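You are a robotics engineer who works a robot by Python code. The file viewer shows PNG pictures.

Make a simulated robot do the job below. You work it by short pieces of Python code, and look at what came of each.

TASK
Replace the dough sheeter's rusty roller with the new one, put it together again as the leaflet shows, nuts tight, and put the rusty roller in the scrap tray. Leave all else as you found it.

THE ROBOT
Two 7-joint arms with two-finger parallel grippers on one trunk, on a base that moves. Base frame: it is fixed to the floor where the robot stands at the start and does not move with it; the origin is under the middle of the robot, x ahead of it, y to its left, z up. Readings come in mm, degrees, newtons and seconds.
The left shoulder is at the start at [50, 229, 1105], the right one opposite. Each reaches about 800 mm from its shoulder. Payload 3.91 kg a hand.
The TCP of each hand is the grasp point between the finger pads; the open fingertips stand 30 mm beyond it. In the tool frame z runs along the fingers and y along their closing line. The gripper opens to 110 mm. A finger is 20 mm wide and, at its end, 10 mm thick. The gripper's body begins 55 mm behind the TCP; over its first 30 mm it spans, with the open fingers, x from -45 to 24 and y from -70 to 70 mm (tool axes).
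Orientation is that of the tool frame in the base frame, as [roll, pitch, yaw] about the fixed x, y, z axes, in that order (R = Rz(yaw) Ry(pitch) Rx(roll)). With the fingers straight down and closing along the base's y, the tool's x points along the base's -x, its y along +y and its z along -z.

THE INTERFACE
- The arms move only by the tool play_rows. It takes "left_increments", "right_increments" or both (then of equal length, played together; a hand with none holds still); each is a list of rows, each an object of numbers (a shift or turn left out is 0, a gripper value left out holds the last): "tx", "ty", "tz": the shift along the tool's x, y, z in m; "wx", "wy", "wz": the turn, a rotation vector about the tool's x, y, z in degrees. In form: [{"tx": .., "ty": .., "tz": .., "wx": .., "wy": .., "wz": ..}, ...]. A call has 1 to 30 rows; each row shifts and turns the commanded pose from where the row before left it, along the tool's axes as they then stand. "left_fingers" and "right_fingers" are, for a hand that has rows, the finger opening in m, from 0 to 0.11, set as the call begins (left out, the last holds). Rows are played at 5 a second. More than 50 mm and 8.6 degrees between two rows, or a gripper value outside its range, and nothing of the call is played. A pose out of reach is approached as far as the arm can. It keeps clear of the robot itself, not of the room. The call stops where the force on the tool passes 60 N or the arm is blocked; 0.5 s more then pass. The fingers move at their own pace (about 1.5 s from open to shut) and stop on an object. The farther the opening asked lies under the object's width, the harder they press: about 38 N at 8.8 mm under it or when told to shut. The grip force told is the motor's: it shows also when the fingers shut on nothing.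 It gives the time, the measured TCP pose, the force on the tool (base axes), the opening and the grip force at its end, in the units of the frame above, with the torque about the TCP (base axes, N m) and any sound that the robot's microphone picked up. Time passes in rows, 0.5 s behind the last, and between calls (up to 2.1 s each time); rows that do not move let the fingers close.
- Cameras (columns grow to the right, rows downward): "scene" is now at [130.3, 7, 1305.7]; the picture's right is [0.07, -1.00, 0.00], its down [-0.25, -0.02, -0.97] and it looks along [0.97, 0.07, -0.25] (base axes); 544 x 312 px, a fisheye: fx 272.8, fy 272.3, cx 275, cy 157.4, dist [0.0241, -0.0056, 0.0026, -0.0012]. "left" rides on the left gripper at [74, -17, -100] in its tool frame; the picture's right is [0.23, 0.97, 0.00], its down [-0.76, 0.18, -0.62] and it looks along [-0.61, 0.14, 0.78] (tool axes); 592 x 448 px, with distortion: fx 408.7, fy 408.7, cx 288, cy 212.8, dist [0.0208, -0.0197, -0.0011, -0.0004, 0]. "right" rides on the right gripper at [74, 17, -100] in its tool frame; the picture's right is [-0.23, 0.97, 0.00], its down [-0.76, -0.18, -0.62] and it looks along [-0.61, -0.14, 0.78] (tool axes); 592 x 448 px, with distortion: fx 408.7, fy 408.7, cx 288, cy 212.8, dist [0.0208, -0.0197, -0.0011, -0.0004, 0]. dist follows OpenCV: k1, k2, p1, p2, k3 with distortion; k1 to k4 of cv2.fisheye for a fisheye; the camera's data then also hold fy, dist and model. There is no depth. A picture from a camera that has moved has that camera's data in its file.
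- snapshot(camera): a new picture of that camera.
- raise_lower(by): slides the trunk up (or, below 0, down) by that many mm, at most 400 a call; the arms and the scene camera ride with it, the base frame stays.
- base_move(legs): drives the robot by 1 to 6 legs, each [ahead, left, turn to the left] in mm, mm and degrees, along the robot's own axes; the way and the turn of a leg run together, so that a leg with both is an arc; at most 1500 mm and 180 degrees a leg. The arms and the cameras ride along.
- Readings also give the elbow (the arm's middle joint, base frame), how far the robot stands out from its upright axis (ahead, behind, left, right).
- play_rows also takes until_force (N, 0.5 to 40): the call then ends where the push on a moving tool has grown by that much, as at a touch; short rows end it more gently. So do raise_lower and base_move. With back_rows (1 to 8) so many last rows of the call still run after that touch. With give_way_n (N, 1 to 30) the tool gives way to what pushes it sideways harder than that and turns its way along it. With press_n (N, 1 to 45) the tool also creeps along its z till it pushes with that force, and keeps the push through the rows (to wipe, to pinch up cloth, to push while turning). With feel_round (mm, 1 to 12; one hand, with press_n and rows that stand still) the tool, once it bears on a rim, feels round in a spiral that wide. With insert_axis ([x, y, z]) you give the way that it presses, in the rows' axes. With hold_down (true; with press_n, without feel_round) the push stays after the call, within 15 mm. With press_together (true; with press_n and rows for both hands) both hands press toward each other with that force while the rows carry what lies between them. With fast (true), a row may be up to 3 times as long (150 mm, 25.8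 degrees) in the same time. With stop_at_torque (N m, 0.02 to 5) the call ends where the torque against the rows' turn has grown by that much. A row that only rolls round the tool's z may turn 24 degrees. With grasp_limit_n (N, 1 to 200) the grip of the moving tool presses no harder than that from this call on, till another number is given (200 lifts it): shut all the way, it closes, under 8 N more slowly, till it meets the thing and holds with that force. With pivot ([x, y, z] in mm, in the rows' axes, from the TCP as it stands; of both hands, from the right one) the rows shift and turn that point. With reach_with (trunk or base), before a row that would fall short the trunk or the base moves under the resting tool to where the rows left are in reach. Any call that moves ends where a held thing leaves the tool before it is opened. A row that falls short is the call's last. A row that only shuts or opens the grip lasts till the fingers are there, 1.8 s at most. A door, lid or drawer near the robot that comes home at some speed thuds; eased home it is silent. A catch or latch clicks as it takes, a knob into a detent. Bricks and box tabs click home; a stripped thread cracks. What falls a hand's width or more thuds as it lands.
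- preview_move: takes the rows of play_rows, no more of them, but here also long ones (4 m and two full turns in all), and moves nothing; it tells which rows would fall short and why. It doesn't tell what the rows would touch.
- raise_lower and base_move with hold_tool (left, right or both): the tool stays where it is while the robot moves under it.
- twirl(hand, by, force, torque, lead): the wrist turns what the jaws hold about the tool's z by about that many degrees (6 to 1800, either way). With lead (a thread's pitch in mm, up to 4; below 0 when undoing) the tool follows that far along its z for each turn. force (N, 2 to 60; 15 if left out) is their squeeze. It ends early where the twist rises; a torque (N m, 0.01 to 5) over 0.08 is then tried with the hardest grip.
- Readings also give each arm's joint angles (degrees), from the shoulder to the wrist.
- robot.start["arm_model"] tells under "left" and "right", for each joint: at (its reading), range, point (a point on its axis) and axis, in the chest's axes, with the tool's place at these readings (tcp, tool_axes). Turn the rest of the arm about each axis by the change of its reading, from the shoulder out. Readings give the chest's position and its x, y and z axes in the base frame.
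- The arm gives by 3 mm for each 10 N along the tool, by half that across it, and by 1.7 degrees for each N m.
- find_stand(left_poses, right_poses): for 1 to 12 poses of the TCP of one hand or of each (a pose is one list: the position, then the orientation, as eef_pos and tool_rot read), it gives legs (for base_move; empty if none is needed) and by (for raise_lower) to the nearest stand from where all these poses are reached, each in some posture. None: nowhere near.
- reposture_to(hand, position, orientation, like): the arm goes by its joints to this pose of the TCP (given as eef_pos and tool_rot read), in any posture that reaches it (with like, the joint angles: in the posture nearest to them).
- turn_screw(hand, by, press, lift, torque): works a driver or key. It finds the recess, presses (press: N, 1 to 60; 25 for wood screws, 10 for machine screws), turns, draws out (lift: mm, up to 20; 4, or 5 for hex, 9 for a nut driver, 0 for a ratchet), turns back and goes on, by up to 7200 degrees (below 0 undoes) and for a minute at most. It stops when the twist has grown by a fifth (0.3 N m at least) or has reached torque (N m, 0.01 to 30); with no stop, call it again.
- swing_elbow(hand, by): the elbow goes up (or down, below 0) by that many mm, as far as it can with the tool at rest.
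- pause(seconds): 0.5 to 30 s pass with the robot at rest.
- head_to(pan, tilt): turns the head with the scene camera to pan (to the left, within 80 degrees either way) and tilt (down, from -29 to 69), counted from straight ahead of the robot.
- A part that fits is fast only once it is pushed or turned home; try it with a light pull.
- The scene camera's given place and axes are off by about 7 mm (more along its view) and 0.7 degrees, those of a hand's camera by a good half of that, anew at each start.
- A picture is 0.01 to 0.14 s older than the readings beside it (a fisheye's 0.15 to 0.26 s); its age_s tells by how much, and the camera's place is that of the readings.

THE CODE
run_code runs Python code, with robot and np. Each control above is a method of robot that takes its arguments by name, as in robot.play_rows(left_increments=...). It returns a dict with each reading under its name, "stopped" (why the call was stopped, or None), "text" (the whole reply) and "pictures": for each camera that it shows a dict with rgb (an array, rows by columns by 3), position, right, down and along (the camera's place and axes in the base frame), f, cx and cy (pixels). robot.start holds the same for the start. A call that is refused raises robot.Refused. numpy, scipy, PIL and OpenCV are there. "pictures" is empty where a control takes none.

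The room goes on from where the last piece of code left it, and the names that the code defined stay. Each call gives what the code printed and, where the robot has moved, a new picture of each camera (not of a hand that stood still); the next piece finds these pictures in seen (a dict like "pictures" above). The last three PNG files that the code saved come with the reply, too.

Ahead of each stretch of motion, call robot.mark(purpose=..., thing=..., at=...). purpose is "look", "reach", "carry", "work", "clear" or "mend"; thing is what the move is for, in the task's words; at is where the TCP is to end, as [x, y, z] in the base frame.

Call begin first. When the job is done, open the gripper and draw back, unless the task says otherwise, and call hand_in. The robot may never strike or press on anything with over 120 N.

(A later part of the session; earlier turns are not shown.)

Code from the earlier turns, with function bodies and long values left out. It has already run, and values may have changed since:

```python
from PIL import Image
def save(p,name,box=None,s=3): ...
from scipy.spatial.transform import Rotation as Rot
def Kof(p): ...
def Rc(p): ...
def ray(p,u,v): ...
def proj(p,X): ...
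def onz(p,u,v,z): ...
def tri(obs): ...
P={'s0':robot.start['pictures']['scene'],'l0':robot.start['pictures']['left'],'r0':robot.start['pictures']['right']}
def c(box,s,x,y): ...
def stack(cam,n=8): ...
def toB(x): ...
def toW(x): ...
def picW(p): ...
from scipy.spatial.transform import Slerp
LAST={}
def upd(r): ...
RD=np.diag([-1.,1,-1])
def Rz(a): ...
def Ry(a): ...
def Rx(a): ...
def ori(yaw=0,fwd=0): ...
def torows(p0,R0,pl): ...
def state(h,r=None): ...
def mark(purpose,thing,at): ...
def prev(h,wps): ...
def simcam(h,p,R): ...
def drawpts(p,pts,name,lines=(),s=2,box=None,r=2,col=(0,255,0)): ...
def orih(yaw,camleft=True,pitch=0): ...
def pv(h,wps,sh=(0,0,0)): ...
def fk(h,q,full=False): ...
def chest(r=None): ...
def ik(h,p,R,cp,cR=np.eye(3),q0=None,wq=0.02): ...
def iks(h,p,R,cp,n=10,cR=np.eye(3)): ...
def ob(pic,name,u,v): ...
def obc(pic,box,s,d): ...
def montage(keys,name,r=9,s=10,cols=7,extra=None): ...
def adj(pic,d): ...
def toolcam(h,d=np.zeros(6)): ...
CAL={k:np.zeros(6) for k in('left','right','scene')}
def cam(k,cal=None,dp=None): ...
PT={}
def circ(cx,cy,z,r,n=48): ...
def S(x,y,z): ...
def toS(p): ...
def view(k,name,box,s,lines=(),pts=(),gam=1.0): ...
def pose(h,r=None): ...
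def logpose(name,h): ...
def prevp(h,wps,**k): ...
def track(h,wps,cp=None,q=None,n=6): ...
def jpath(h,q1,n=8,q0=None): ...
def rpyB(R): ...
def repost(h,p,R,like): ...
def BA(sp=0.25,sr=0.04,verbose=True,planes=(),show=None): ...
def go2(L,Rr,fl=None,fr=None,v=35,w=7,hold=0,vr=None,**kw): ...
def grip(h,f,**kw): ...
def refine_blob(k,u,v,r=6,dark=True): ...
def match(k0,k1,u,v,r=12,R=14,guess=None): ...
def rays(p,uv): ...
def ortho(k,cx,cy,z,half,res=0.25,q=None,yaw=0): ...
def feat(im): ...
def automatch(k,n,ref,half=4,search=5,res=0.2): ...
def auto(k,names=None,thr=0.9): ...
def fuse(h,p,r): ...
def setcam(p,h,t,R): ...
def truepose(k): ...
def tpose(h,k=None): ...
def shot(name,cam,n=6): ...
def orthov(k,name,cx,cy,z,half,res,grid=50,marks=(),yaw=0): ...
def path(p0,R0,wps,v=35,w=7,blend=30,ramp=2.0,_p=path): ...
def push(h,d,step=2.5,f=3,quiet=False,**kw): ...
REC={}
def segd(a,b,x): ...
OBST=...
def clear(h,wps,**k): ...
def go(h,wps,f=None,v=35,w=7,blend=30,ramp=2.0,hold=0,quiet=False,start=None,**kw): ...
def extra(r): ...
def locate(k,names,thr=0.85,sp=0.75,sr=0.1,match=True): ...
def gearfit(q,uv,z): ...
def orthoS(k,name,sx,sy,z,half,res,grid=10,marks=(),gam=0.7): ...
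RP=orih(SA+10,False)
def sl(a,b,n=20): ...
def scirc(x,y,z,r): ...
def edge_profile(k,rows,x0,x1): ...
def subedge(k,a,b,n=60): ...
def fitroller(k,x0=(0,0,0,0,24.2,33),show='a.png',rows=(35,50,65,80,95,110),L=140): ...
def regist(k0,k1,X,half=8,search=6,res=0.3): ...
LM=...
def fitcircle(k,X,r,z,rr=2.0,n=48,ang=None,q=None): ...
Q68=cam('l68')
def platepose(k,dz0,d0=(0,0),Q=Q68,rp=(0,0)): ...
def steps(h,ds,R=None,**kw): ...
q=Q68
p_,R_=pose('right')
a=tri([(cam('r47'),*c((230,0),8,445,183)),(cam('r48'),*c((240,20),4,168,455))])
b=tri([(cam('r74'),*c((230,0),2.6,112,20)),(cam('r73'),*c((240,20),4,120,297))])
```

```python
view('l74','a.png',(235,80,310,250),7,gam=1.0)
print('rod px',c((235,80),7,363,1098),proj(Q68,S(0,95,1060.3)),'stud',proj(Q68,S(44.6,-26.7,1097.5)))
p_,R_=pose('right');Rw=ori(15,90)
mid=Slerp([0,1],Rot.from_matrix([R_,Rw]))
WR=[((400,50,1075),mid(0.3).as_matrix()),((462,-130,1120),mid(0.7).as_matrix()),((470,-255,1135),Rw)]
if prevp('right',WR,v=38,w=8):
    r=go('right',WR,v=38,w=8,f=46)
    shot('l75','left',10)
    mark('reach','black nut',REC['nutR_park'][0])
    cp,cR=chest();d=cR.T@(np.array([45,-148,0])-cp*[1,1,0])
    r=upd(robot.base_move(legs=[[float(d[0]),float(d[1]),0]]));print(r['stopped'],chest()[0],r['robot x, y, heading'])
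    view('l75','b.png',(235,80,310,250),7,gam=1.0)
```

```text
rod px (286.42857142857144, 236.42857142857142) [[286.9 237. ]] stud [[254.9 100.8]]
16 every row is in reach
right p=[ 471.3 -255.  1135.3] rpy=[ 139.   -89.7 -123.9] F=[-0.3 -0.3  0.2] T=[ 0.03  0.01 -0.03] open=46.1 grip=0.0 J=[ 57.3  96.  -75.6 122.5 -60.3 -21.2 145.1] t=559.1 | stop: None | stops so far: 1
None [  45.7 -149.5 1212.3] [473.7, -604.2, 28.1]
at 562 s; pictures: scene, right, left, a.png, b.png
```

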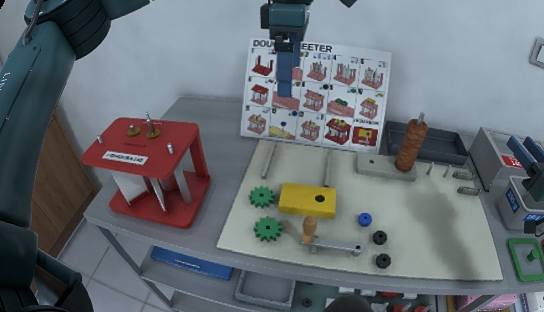

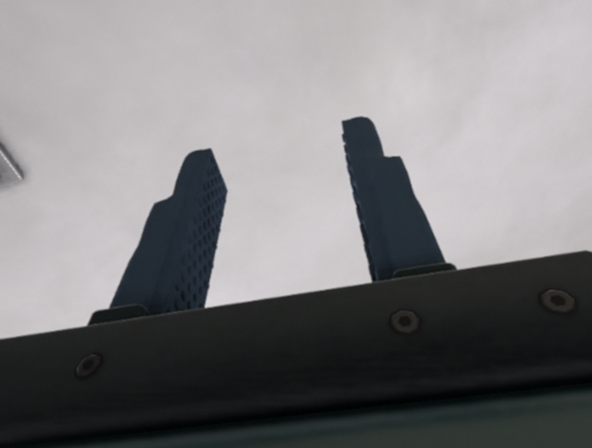

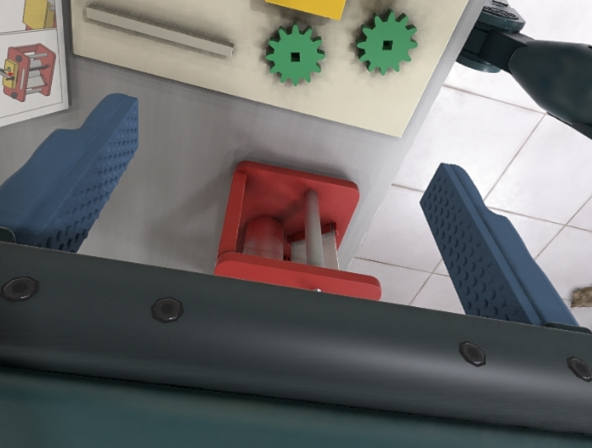

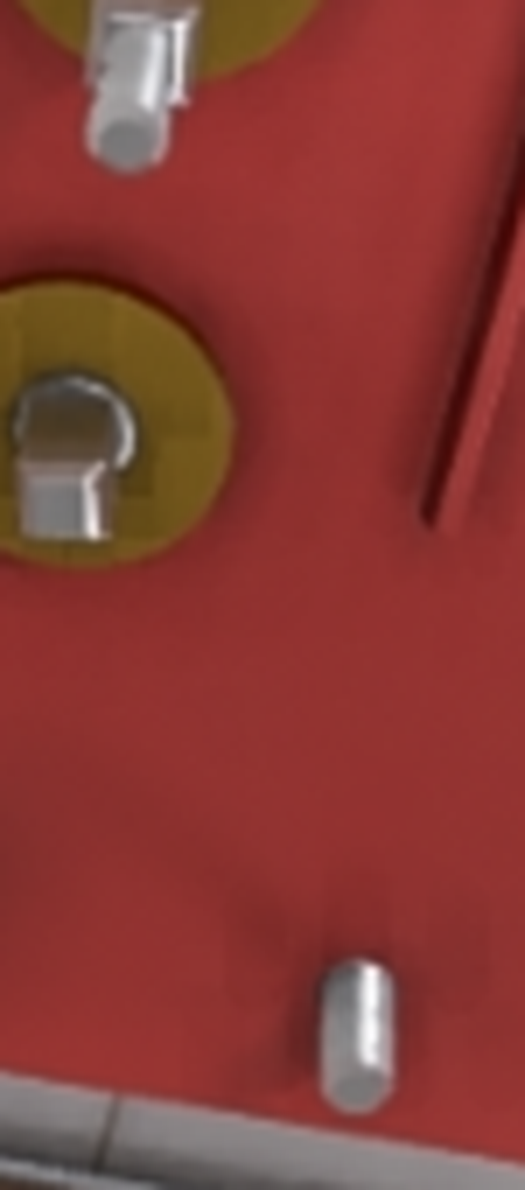

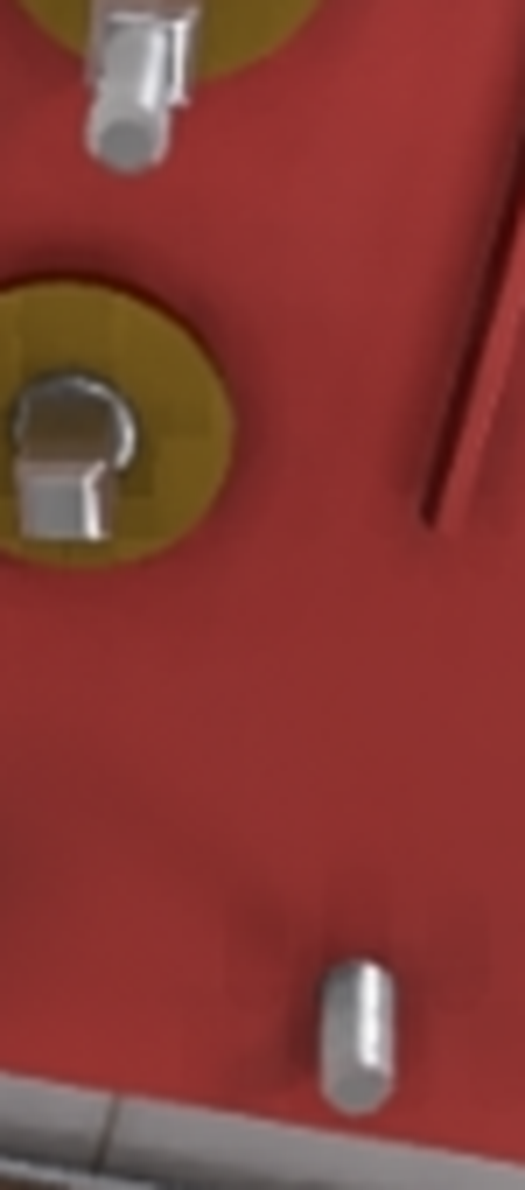

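```python
def hole_in_tool(k,zt=16.0,r=4.3,guess=(0,0)):
    tc=toolcam('left',CAL['left']);X,r_,e=fitcircle(k,guess,r,zt,rr=1.6,q=tc);return X,r_,e
with np.printoptions(precision=2):
    for k in('l40','l45','l39','l44'): print(k,hole_in_tool(k))
    print('l17',hole_in_tool('l17',16.5,3.3))
NP=REC['nutR_park'][0]
WL=[((510,-250,1030),ori(165)),(NP+[0,0,24],ori(180))]
if prevp('left',WL,v=40,w=8):
    r=go('left',WL,v=40,w=8,f=46);shot('l76','left')
    X,r_,e=fitcircle('l76',NP,4.3,886.5,rr=2.0);print(X,r_,e)
```

```text
l40 (array([ 0.2 ,  0.04, 16.  ]), np.float64(4.295112328895492), np.float64(0.04116120312519645))
l45 (array([-0.2,  0.1, 16. ]), np.float64(4.309736139855441), np.float64(0.070600402413878))
l39 (array([ 0.29,  0.04, 16.  ]), np.float64(4.309026749551091), np.float64(0.027355346386182422))
l44 (array([-0.08,  0.12, 16.  ]), np.float64(4.345517296267657), np.float64(0.027030021675157556))
l17 (array([-0.46,  0.01, 16.5 ]), np.float64(3.310893213499672), np.float64(0.0171386869157637))
14 every row is in reach
left p=[ 487.5 -286.8  926.3] rpy=[ -0.   -0.1 179.9] F=[-0.5 -0.2 -0.5] T=[-0.01  0.02  0.01] open=45.9 grip=0.1 J=[  94.7  -16.3 -118.3   61.6  -70.6   66.8   72.8] t=566.0 | stop: None | stops so far: 1
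[ 486.2 -285.3  886.5] 4.286782587555429 0.031640876932897744
at 566 s; pictures: scene, right, left
```

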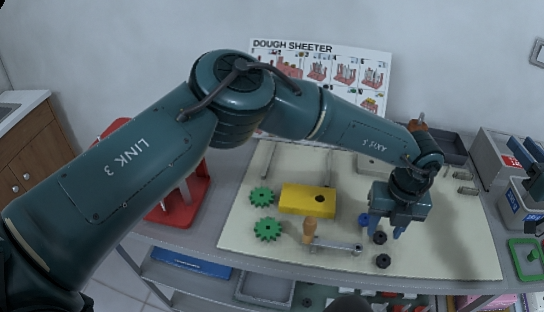

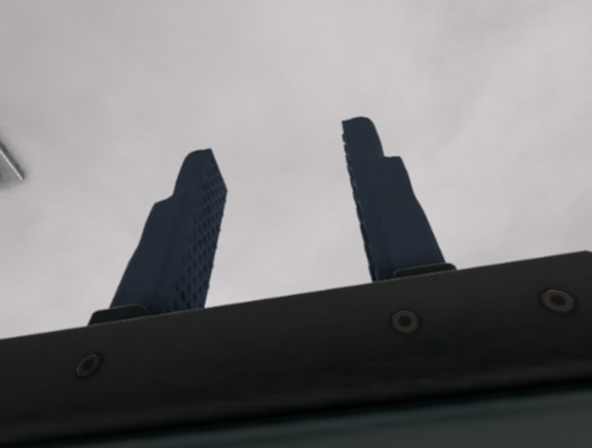

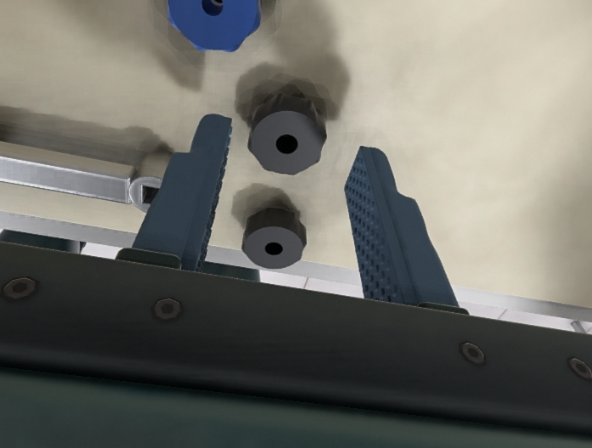

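```python
def picknut(k,X,yaw,zt=16.0,r=4.3,ztcp=902.5):
    go('left',[(np.r_[X[:2],ztcp],ori(yaw))],v=12,start=P[k]['pose'])
    shot('tmp','left');p_,R_=P['tmp']['pose'];z_=p_[2]-(902.5-zt);z_=0.5*(z_+zt+ztcp-902.5)
    h_,r_,e=hole_in_tool('tmp',z_,r);print('offset in tool',h_,r_)
    d=R_@np.r_[h_[:2],0]*0.8
    if np.linalg.norm(d)>0.5: go('left',[p_+d],f=20,hold=5,start=(p_,R_))
    else: grip('left',20)
    shot('tmp','left');h_=hole_in_tool('tmp',z_,r);print('held',h_,LAST['left_opening']);return h_[0]
hN=picknut('l76',X,180)
p0=pose('left')[0];NR=np.r_[PT['nutR'][:2],1076.5]
mark('carry','black nut',NR+[0,0,6])
WL=[p0+[0,0,120],((488,-20,1150),ori(235)),(NR+[0,0,74],ori(270))]
if clear('left',WL,v=40,w=8)>78 and prevp('left',WL,v=40,w=8):
    r=go('left',WL,v=40,w=8);shot('l77','left')
    view('l77','a.png',(150,0,450,230),4.5,gam=0.8,lines=[circ(*PT['nutR'],3.2),circ(*PT['nutR'][:2],1042,4)],pts=[PT['labFR'],PT['labBR']])
```

```text
left p=[ 484.7 -282.8  901.5] rpy=[ -0.   -0.1 179.8] F=[ 0.2  0.9 -0.7] T=[-0.01  0.02  0.  ] open=45.9 grip=0.1 J=[  90.4  -15.9 -117.4   60.8  -75.3   66.4   73.6] t=567.3 | stop: None | stops so far: 1
offset in tool [ 1.   0.7 15.5] 4.301860430924273
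left p=[ 486.5 -284.9  901. ] rpy=[ -0.   -0.1 179.9] F=[ 0.3 -0.1  0.3] T=[-0.02 -0.04 -0.03] open=29.6 grip=37.1 J=[  90.3  -16.1 -117.4   60.5  -75.2   66.5   73.4] t=568.5 | stop: None | stops so far: 1
held (array([ 0.5,  0.2, 15.5]), np.float64(4.325355626807084), np.float64(0.021058562287007646)) 29.6
clear {'stud': 254, 'nutR': 252, 'plateFR': 233, 'plateBR': 296} err 0.0 [ 127.7   56.8 -115.9  100.9  -69.5   92.8  130. ]
17 every row is in reach
left p=[ 484.   150.8 1150.2] rpy=[  0.3   0.2 -89.8] F=[-0.5 -0.3 -0.1] T=[-0.02  0.    0.01] open=29.6 grip=37.8 J=[ 134.7   55.6 -124.8  102.4  -66.5   89.   129.3] t=572.3 | stop: None | stops so far: 1
at 572 s; pictures: scene, left, a.png
```

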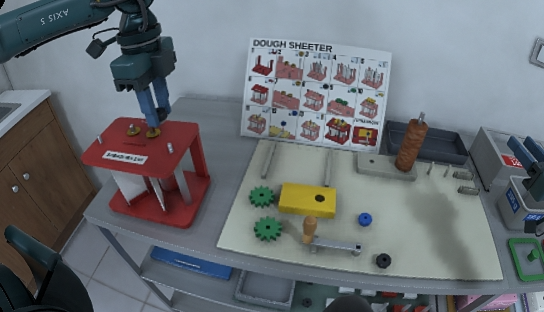

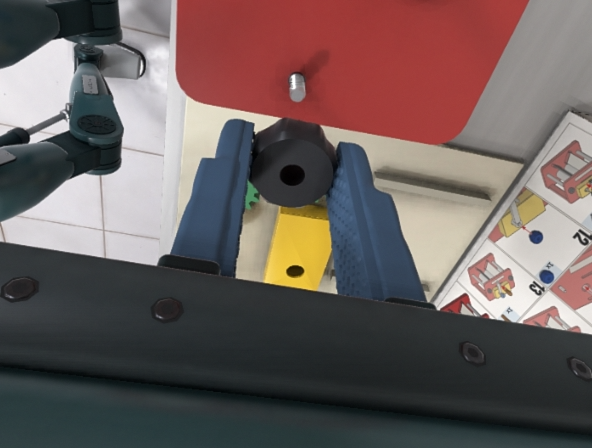

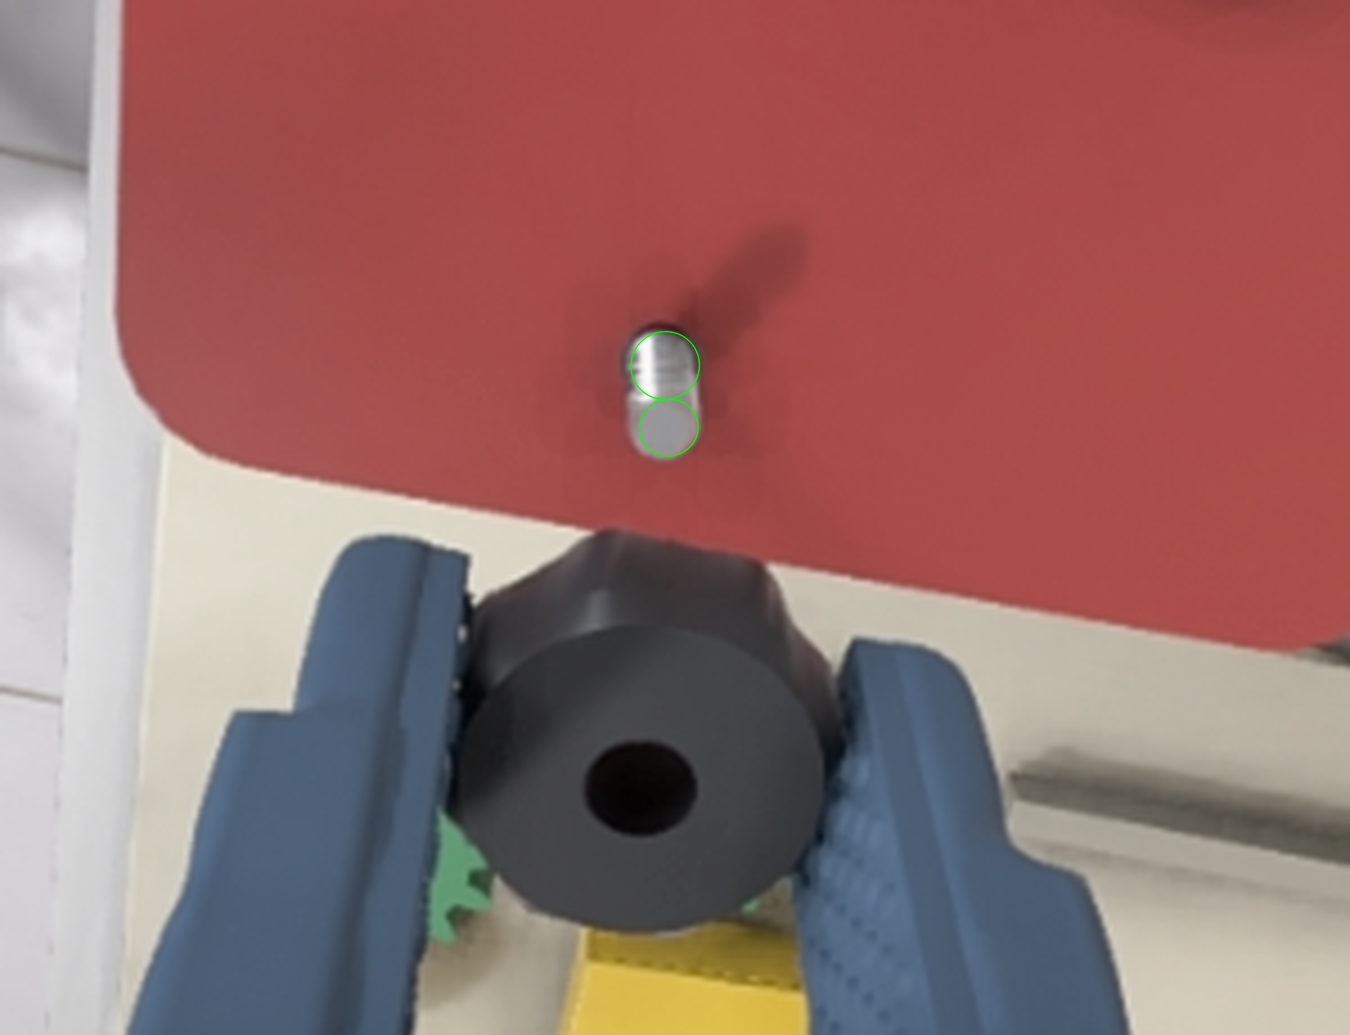

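```python
rod=onz(cam('l77'),*c((150,0),4.5,665,428),1060.3);print(rod)
def over(kref,target,off,LMs,k,half=8):
    p_,R_=P[k]['pose'];ds=[regist(kref,k,X,half,5,0.25) for X in LMs];ds=[d for d in ds if d is not None and d[2]>0.9]
    sh=np.mean(ds,0)[:2] if ds else np.zeros(2);e=np.r_[target[:2]+sh,0]-np.r_[(p_+R_@off)[:2],0]
    with np.printoptions(precision=2): print('regs',np.array(ds).tolist() and np.array(ds),'need',e,'z',p_[2])
    return e
T=np.array([rod[0]-0.2,rod[1]-0.5,1097.5])
r=go('left',[(T+[0,0,20],ori(270)),T],v=16,start=P['l77']['pose']);shot('l78','left')
LMs=[S(-58,-112,1042),S(93,-112,1042)]
e=over('l77',rod,np.array([0.5,0.2,33.5]),LMs,'l78')
```

```text
[ 488.1  150.4 1060.3]
left p=[ 489.3  149.2 1097.1] rpy=[ -0.1  -0.4 -89.9] F=[-0.3 -0.8  0. ] T=[ 0.    0.01 -0.01] open=29.6 grip=37.4 J=[ 126.4   57.4 -123.3  104.3  -71.8   84.   130.6] t=573.9 | stop: None | stops so far: 1
regs [[ 0.63 -1.05  0.99]] need [-0.67 -0.11  0.  ] z 1097.1439819323891
at 574 s; pictures: scene, right, left
```

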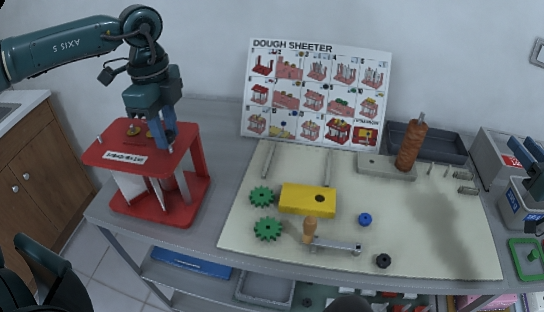

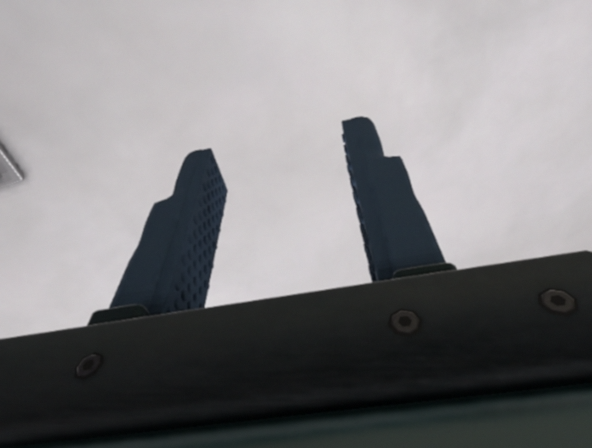

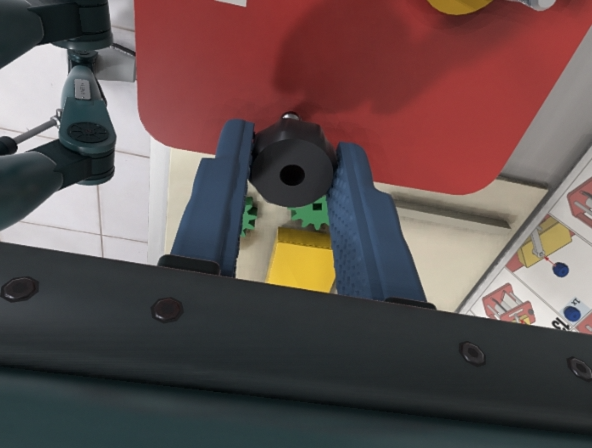

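```python
def lower(e,depth,f=4,step=2.0,lead=2,h='left'):
    ds=[np.r_[e[:2]*(i+1)/lead,-(i+1)*0.8] for i in range(lead)];z=lead*0.8
    while z<depth-1e-6:
        z=min(depth,z+step);ds.append(np.r_[e[:2],-z])
    return steps(h,ds,until_force=f)
r=lower(e,22,f=5)
```

```text
left p=[ 488.9  149.3 1080.1] rpy=[ -0.   -0.4 -89.9] F=[-0.1  0.7  0.2] T=[ 0.03 -0.05 -0.01] open=29.6 grip=37.5 J=[ 124.6   57.7 -123.8  105.2  -73.4   81.9  131.2] t=577.0 | stop: stopped in row 13 (left hand): the force on the tool changed by as much as was asked; the commanded pose now lies on the row's line, as far along as the tool got stops so far: 1
at 577 s; pictures: scene, left
```

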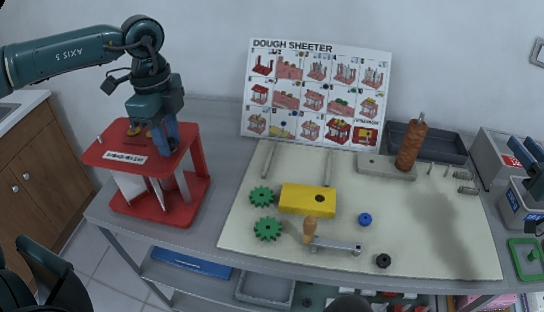

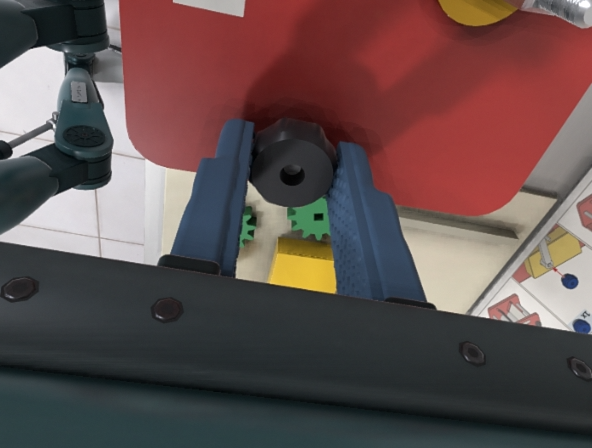

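```python
mark('work','black nut',NR)
r=upd(robot.twirl(hand='left',by=1800,force=18,torque=0.9,lead=1.3));print(state('left'),r['stopped'],extra(r))
shot('l79','left')
view('l79','a.png',(230,100,360,220),8,gam=0.6)
```

```text
left p=[ 489.4  149.9 1077. ] rpy=[  0.6   0.6 -10.2] F=[-0.7  0.5  0. ] T=[ 0.    0.   -0.03] open=45.9 grip=0.0 J=[  72.5   57.6  -57.6  105.1  -94.9  110.  -145.9] t=638.6 None stops so far: 1 | fingers rolled: 1180.0 | strokes: 7
at 639 s; pictures: scene, left, a.png
```

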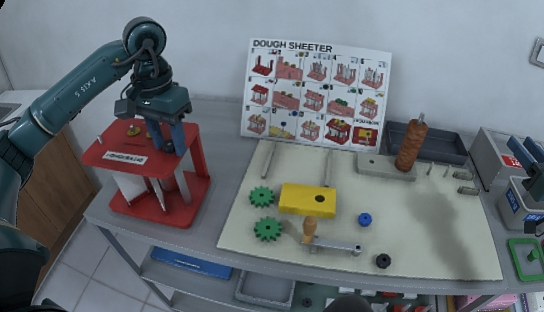

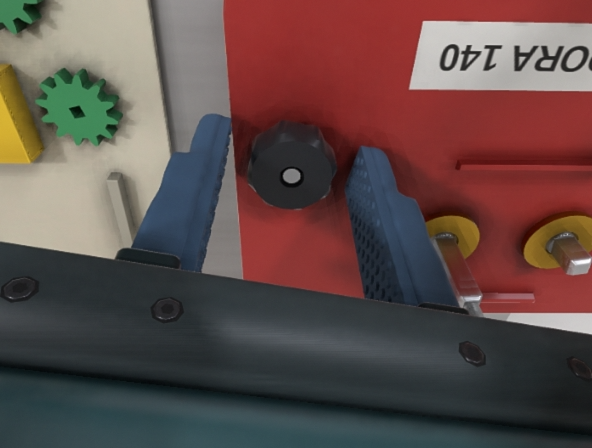

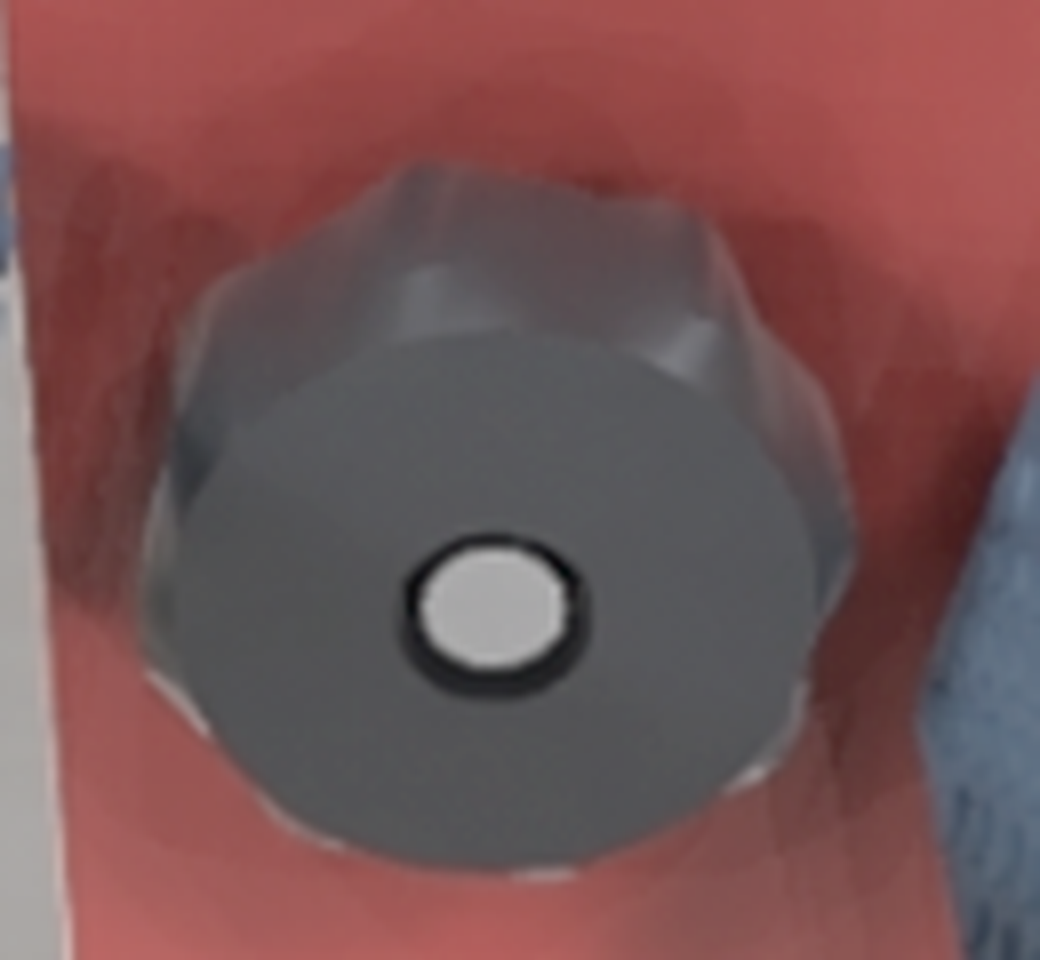

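```python
r=upd(robot.twirl(hand='left',by=720,force=18,torque=0.9,lead=1.3));print(state('left'),r['stopped'],extra(r))
shot('l80','left')
view('l80','a.png',(230,100,360,220),8,gam=0.6)
```

```text
left p=[ 487.8  150.  1075. ] rpy=[  0.   -1.  119.7] F=[ 0.1  0.  -0.5] T=[ 0.03 -0.03  0.03] open=46.8 grip=0.2 J=[ 68.5  55.9 -52.3 105.  -97.3 112.8 -16.4] t=683.9 the twist at the wrist rose to the torque asked for stops so far: 1 | fingers rolled: 400.0 | strokes: 5
at 684 s; pictures: scene, left, a.png
```

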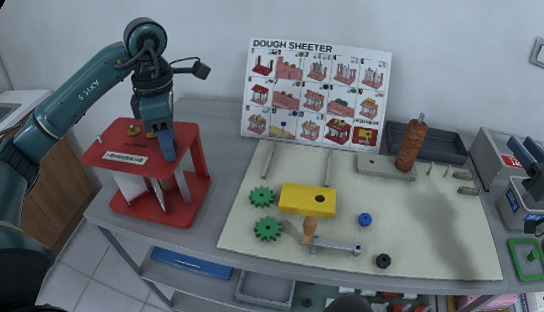

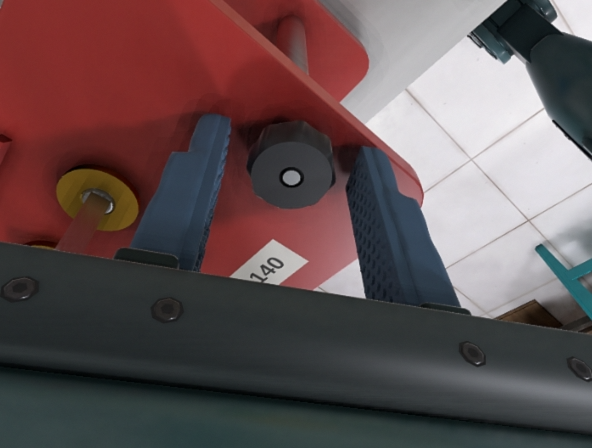

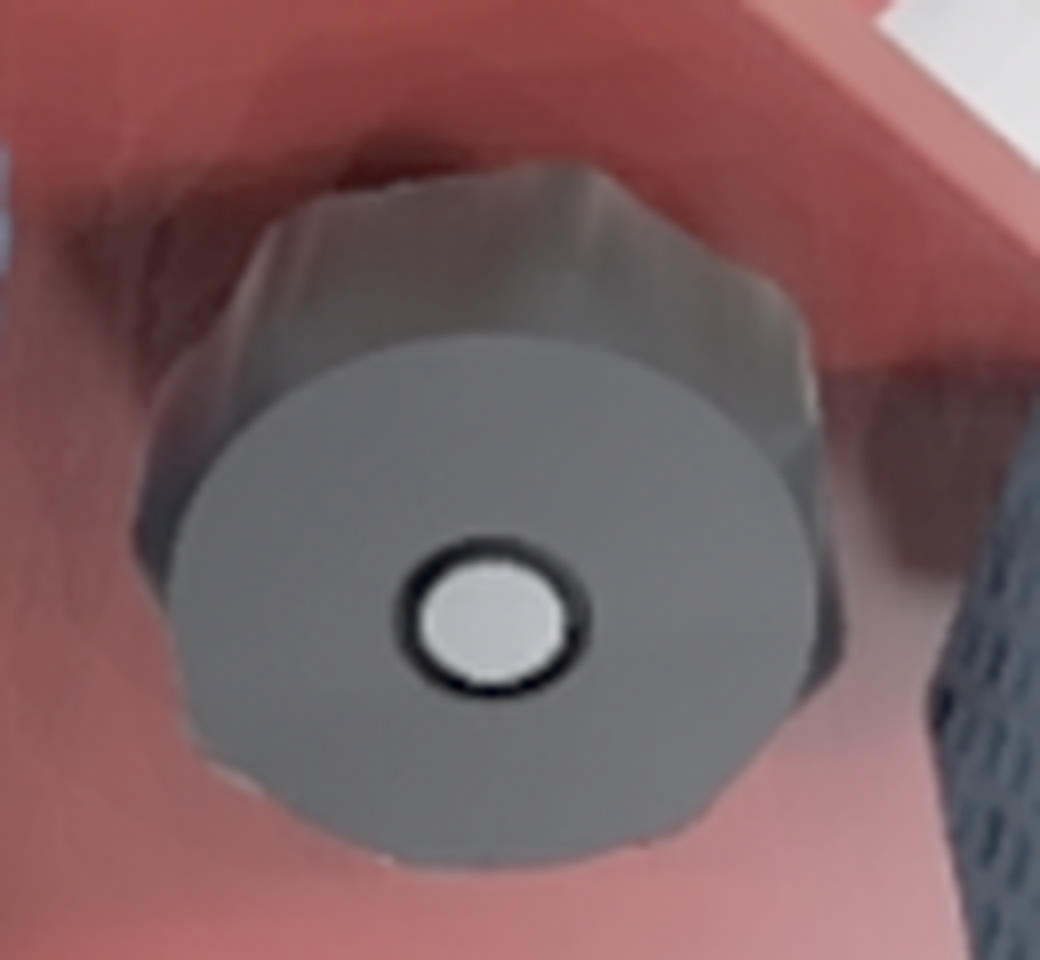

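```python
print(state('left'))
print({k:(np.round(v[0],1)) for k,v in REC.items()})
print(OBST)
```

```text
left p=[ 487.8  150.  1075. ] rpy=[  0.   -1.  119.7] F=[ 0.1  0.  -0.5] T=[ 0.03 -0.03  0.03] open=46.8 grip=0.2 J=[ 68.5  55.9 -52.3 105.  -97.3 112.8 -16.4] t=683.9
{'blue_park': array([ 530.9, -249.8,  903.3]), 'blue_on': array([ 530.2,  220.5, 1116. ]), 'crank_on': array([ 487. ,  216.4, 1102. ]), 'crank_park': array([ 451.6, -191.7,  913.1]), 'cover_on': array([ 530.2,  247.1, 1078.8]), 'cover_park': array([ 561.7, -114.5,  904.4]), 'gearR_on': array([ 531.2,  220.5, 1078.1]), 'gearR_park': array([469.5, -42.4, 898.7]), 'gearL_on': array([ 528.6,  272.3, 1079. ]), 'gearL_park': array([553.6, -10.4, 899.9]), 'nutR_park': array([ 486.4, -284.4,  902. ]), 'nutL_park': array([ 430. , -290.1,  902.3]), 'plate_on': array([ 448.9,  232. , 1035. ]), 'roller_on': array([ 529.3,  273.3, 1060.7]), 'rusty_park': array([ 721.1, -359.9, 1061.9])}
{'stud': array([ 530.,  220., 1098.]), 'nutR': array([ 488.,  151., 1061.]), 'plateFR': array([ 420.,  130., 1042.]), 'plateBR': array([ 575.,  130., 1042.])}
at 684 s; pictures: none, as the robot has not moved
```

```python
for k in ['l75','l76','l77','l78','l79','l80']:
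    print(k,P[k]['pose'][0],Rot.from_matrix(P[k]['pose'][1]@RD.T).as_euler('xyz',degrees=True),P[k]['q'])
ims=[P[k]['rgb'] for k in ['l76','l77','l78','l79']]
Image.fromarray(np.vstack([np.hstack(ims[:2]),np.hstack(ims[2:])])).save('a.png')
print('NP' in globals() and NP, 'LMs' in globals() and LMs, 'LM' in globals() and LM)
shot('s81','scene');Image.fromarray(P['s81']['rgb']).resize((1088,624),Image.LANCZOS).save('b.png')
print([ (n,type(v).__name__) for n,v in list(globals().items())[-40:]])
```

```text
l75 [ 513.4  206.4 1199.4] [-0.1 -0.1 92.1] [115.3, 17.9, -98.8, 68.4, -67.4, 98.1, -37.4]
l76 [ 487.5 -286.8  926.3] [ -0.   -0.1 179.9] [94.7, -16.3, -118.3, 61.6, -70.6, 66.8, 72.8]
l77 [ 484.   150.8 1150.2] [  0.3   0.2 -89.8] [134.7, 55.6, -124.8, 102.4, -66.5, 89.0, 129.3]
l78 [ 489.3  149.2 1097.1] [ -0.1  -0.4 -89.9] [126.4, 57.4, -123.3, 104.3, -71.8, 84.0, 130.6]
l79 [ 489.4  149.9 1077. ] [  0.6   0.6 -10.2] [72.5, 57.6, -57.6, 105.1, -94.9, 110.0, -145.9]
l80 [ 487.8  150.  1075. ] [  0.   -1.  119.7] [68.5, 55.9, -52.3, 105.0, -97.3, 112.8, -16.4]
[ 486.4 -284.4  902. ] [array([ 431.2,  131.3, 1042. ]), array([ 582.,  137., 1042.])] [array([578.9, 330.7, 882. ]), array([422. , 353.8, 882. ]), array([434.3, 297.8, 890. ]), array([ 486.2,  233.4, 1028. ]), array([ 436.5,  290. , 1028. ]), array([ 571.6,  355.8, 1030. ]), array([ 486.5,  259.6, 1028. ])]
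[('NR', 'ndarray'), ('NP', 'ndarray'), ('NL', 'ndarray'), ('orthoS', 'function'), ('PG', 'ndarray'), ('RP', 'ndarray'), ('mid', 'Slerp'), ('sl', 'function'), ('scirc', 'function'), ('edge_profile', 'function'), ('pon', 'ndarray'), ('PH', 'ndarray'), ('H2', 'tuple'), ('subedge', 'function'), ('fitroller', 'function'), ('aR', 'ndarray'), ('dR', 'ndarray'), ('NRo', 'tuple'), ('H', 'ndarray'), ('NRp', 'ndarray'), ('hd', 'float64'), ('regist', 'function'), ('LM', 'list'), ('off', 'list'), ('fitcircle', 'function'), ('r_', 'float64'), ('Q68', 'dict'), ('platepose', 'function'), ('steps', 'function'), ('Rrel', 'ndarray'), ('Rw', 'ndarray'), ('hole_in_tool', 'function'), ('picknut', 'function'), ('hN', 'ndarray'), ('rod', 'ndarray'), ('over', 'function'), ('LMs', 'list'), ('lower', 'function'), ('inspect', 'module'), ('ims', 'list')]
at 684 s; pictures: a.png, b.png
```

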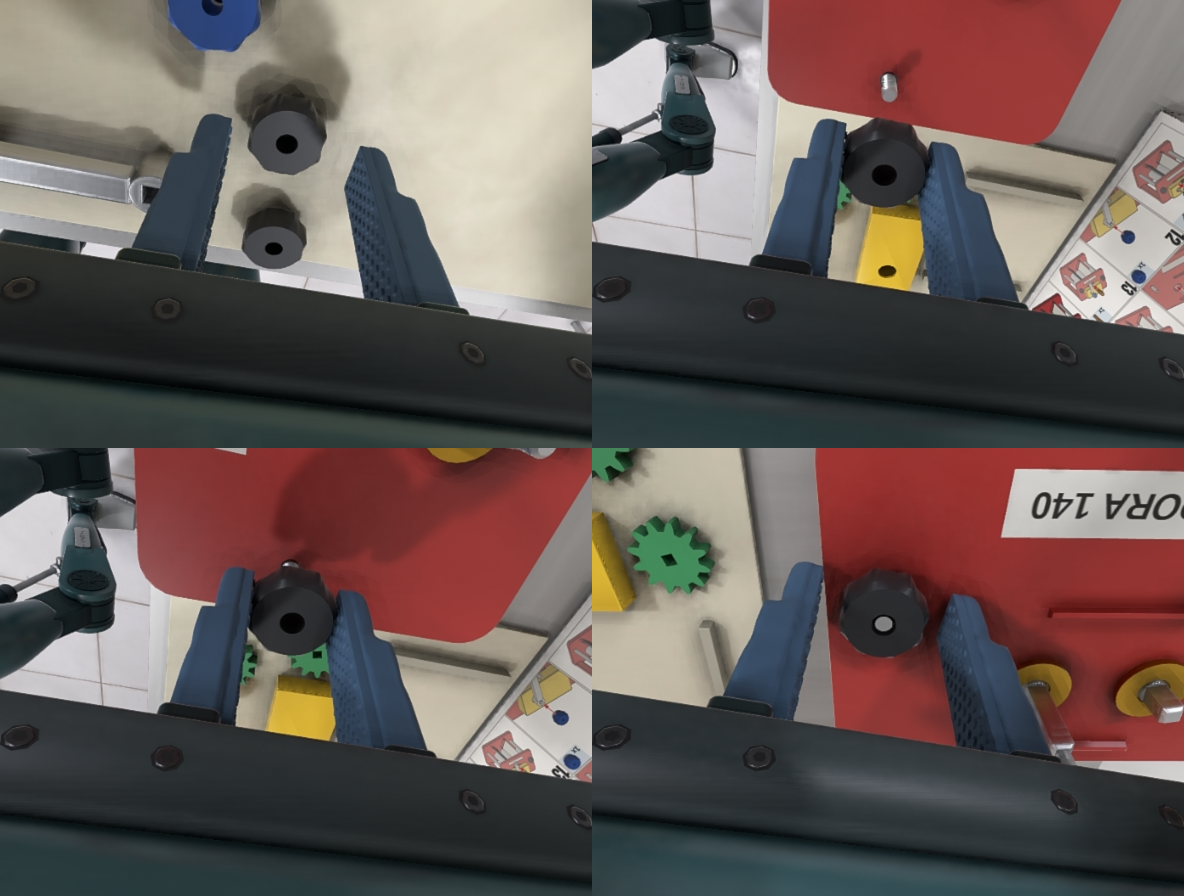

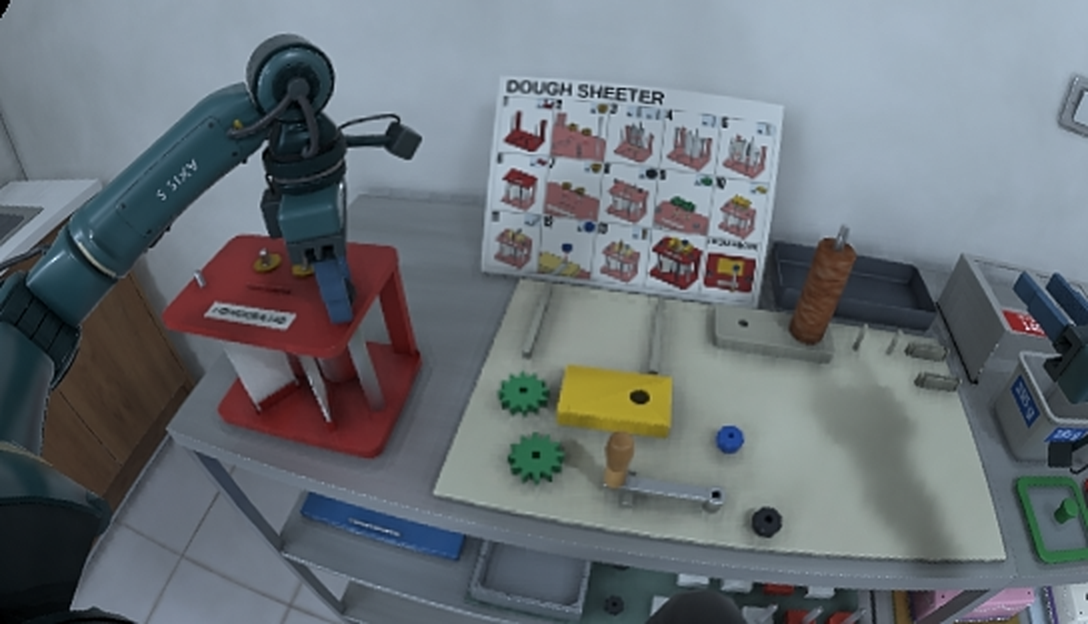

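```python
print(LAST['left_elbow'] if 'left_elbow' in LAST else [k for k in LAST.keys()])
NP=REC['nutL_park'][0].copy()
p0,R0=pose('left')
print(fitcircle('l76',NP,4.3,886.5,rr=2.5))
wps=[(p0+[0,0,60],R0),(np.array([470,60,1140.]),ori(130)),(np.array([435,-250,1060.]),ori(175)),(NP+[0,0,85],ori(180)),(NP+[0,0,24],ori(180))]
clear('left',wps);prevp('left',wps)
```

```text
[452.7, -72.3, 1156.8]
(array([ 429.6, -291.7,  886.5]), np.float64(4.211735660021769), np.float64(0.04623403146973227))
clear {'stud': 199, 'nutR': 209, 'plateFR': 187, 'plateBR': 258} err 0.0 [  83.7  -10.8 -101.3   75.4  -93.6   78.6   87.2]
20 every row is in reach
at 684 s; pictures: scene
```

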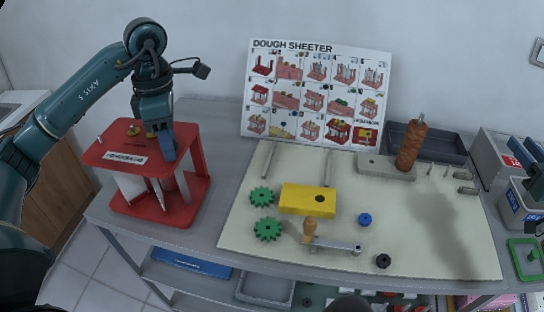

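```python
NP=np.array([429.8,-291.2,902.3])
wps=[(p0+[0,0,60],R0),(np.array([470,60,1140.]),ori(130)),(np.array([435,-250,1060.]),ori(175)),(NP+[0,0,85],ori(180)),(NP+[0,0,24],ori(180))]
mark('reach','second black nut',NP)
go('left',wps,f=46)
shot('l81','left');X=fitcircle('l81',NP,4.3,886.5,rr=2.5);print(X,P['l81']['pose'][0])
view('l81','a.png',(150,60,450,300),3,lines=[circ(X[0][0],X[0][1],886.5,X[1]),circ(X[0][0],X[0][1],886.5,16)])
```

```text
left p=[ 429.9 -291.7  927. ] rpy=[   0.3   -0.2 -180. ] F=[ 0.2 -0.5 -0.2] T=[ 0.   -0.01 -0.01] open=46.8 grip=0.1 J=[ 81.2 -10.3 -98.5  75.  -96.4  80.8  86.6] t=688.4 | stop: None | stops so far: 1
(array([ 429.6, -290.8,  886.5]), np.float64(4.271474814081079), np.float64(0.02278125065289105)) [ 429.9 -291.7  927. ]
at 688 s; pictures: scene, left, a.png
```

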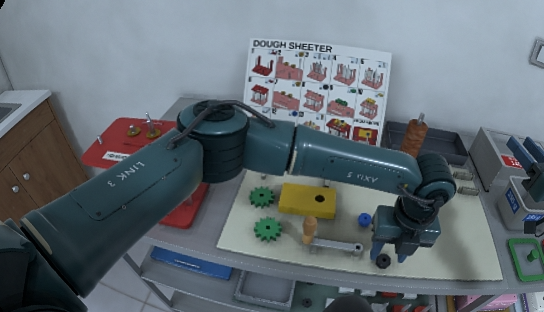

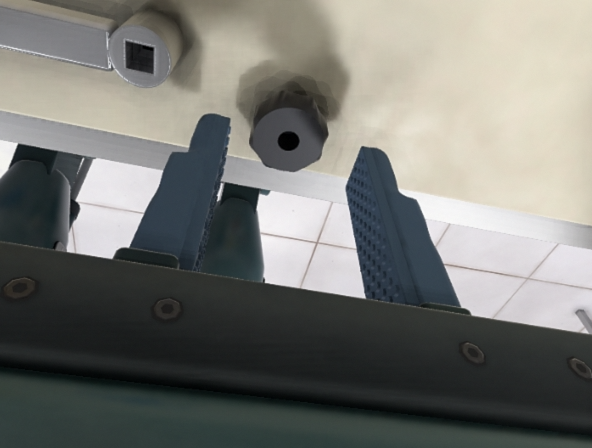

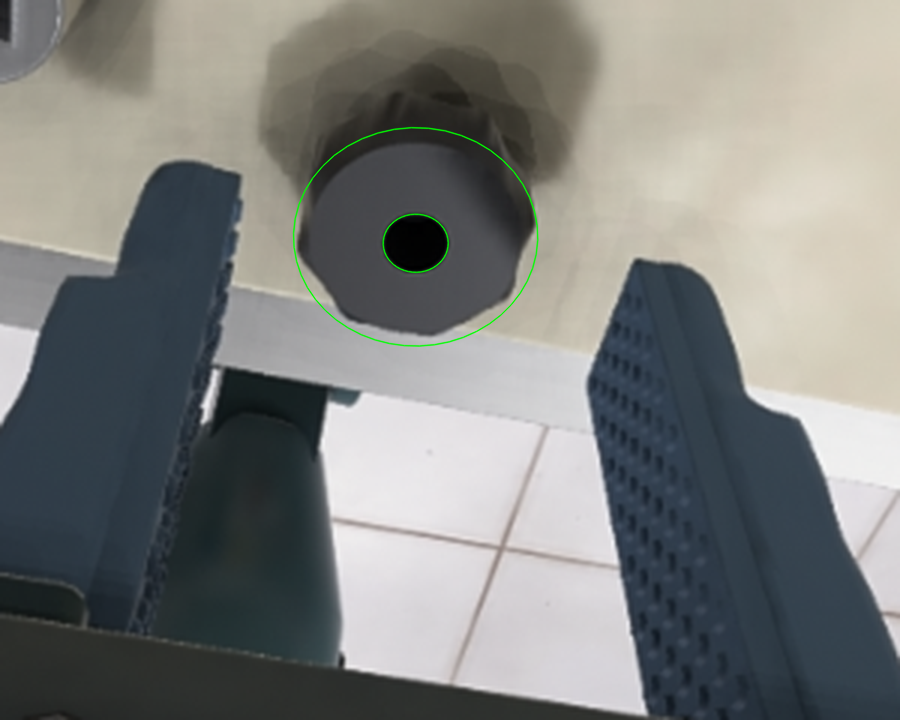

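```python
hN=picknut('l81',X[0],180)
rodL=PT['nutL']+[0.4,0.6,0]
p0,R0=pose('left')
for yaw in (270,180,225):
    wps=[(p0+[0,0,90],ori(180)),(np.array([440,-150,1110.]),ori(180+(yaw-180)*0.25)),(np.array([470,100,1170.]),ori(180+(yaw-180)*0.7)),(np.array([478,300,1165.]),ori(yaw)),(np.r_[rodL[:2],1145],ori(yaw))]
    print(yaw);clear('left',wps+[(np.r_[rodL[:2],1076],ori(yaw))]);prevp('left',wps+[(np.r_[rodL[:2],1076],ori(yaw))])
```

```text
left p=[ 429.1 -290.2  903.1] rpy=[  -0.3    0.2 -179.9] F=[-0.2  0.5 -0.2] T=[-0.   -0.01 -0.01] open=46.8 grip=0.1 J=[  79.2  -10.8 -100.7   73.9  -98.3   79.1   86.8] t=689.7 | stop: None | stops so far: 1
offset in tool [ 1.8  1.  16.3] 4.283658268014035
left p=[ 429.6 -291.   903.1] rpy=[  -0.2    0.2 -179.9] F=[0.5 0.9 1.3] T=[0.   0.01 0.05] open=29.6 grip=37.3 J=[  79.1  -10.9 -100.7   73.5  -98.2   79.1   86.5] t=691.0 | stop: None | stops so far: 1
held (array([ 0.4, -0. , 16.3]), np.float64(4.275036254926035), np.float64(0.030899616925174733)) 29.6
270
clear {'stud': 212, 'nutR': 200, 'plateFR': 181, 'plateBR': 255} err 0.0 [ 118.6   75.5 -115.9   87.4  -83.2   92.2  100.4]
27 every row is in reach
180
clear {'stud': 212, 'nutR': 200, 'plateFR': 181, 'plateBR': 255} err 0.0 [ 118.    75.6 -115.2   87.4  -83.4   92.4   10.4]
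27 every row is in reach
225
clear {'stud': 212, 'nutR': 200, 'plateFR': 181, 'plateBR': 255} err 0.0 [ 118.3   75.5 -115.5   87.4  -83.3   92.3   55.4]
27 every row is in reach
at 691 s; pictures: scene, left
```

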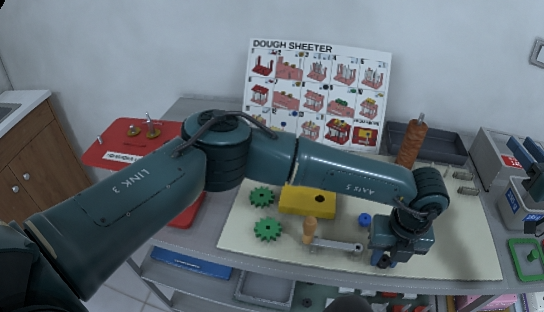

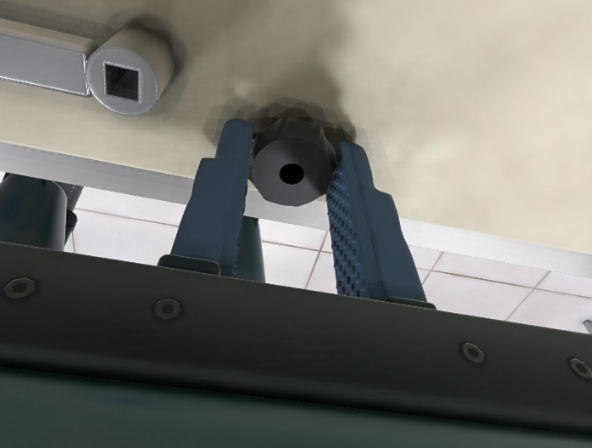

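```python
yaw=280
wps=[(p0+[0,0,90],ori(180)),(np.array([440,-150,1110.]),ori(180+(yaw-180)*0.25)),(np.array([470,100,1170.]),ori(180+(yaw-180)*0.7)),(np.array([478,300,1165.]),ori(yaw)),(np.r_[rodL[:2],1148],ori(yaw))]
mark('carry','second black nut',np.r_[rodL[:2],1081])
go('left',wps)
shot('l82','left');print(P['l82']['pose'][0]);hN=hole_in_tool('l82',16.3,4.3);print(hN)
view('l82','a.png',(150,20,450,260),3,lines=[circ(rodL[0],rodL[1],1060.3,4),circ(rodL[0],rodL[1],1042,4)])
```

```text
left p=[ 487.   340.5 1148.2] rpy=[ -0.2   0.3 -80.1] F=[ 0.5 -0.8 -0.7] T=[-0.01 -0.02  0.02] open=29.6 grip=38.1 J=[104.7  72.9 -86.1  82.3 -88.1 108.7 109.9] t=696.4 | stop: None | stops so far: 1
[ 487.   340.5 1148.2]
(array([ 0.4, -0. , 16.3]), np.float64(4.290902433104574), np.float64(0.024668396974286022))
at 696 s; pictures: scene, left, a.png
```

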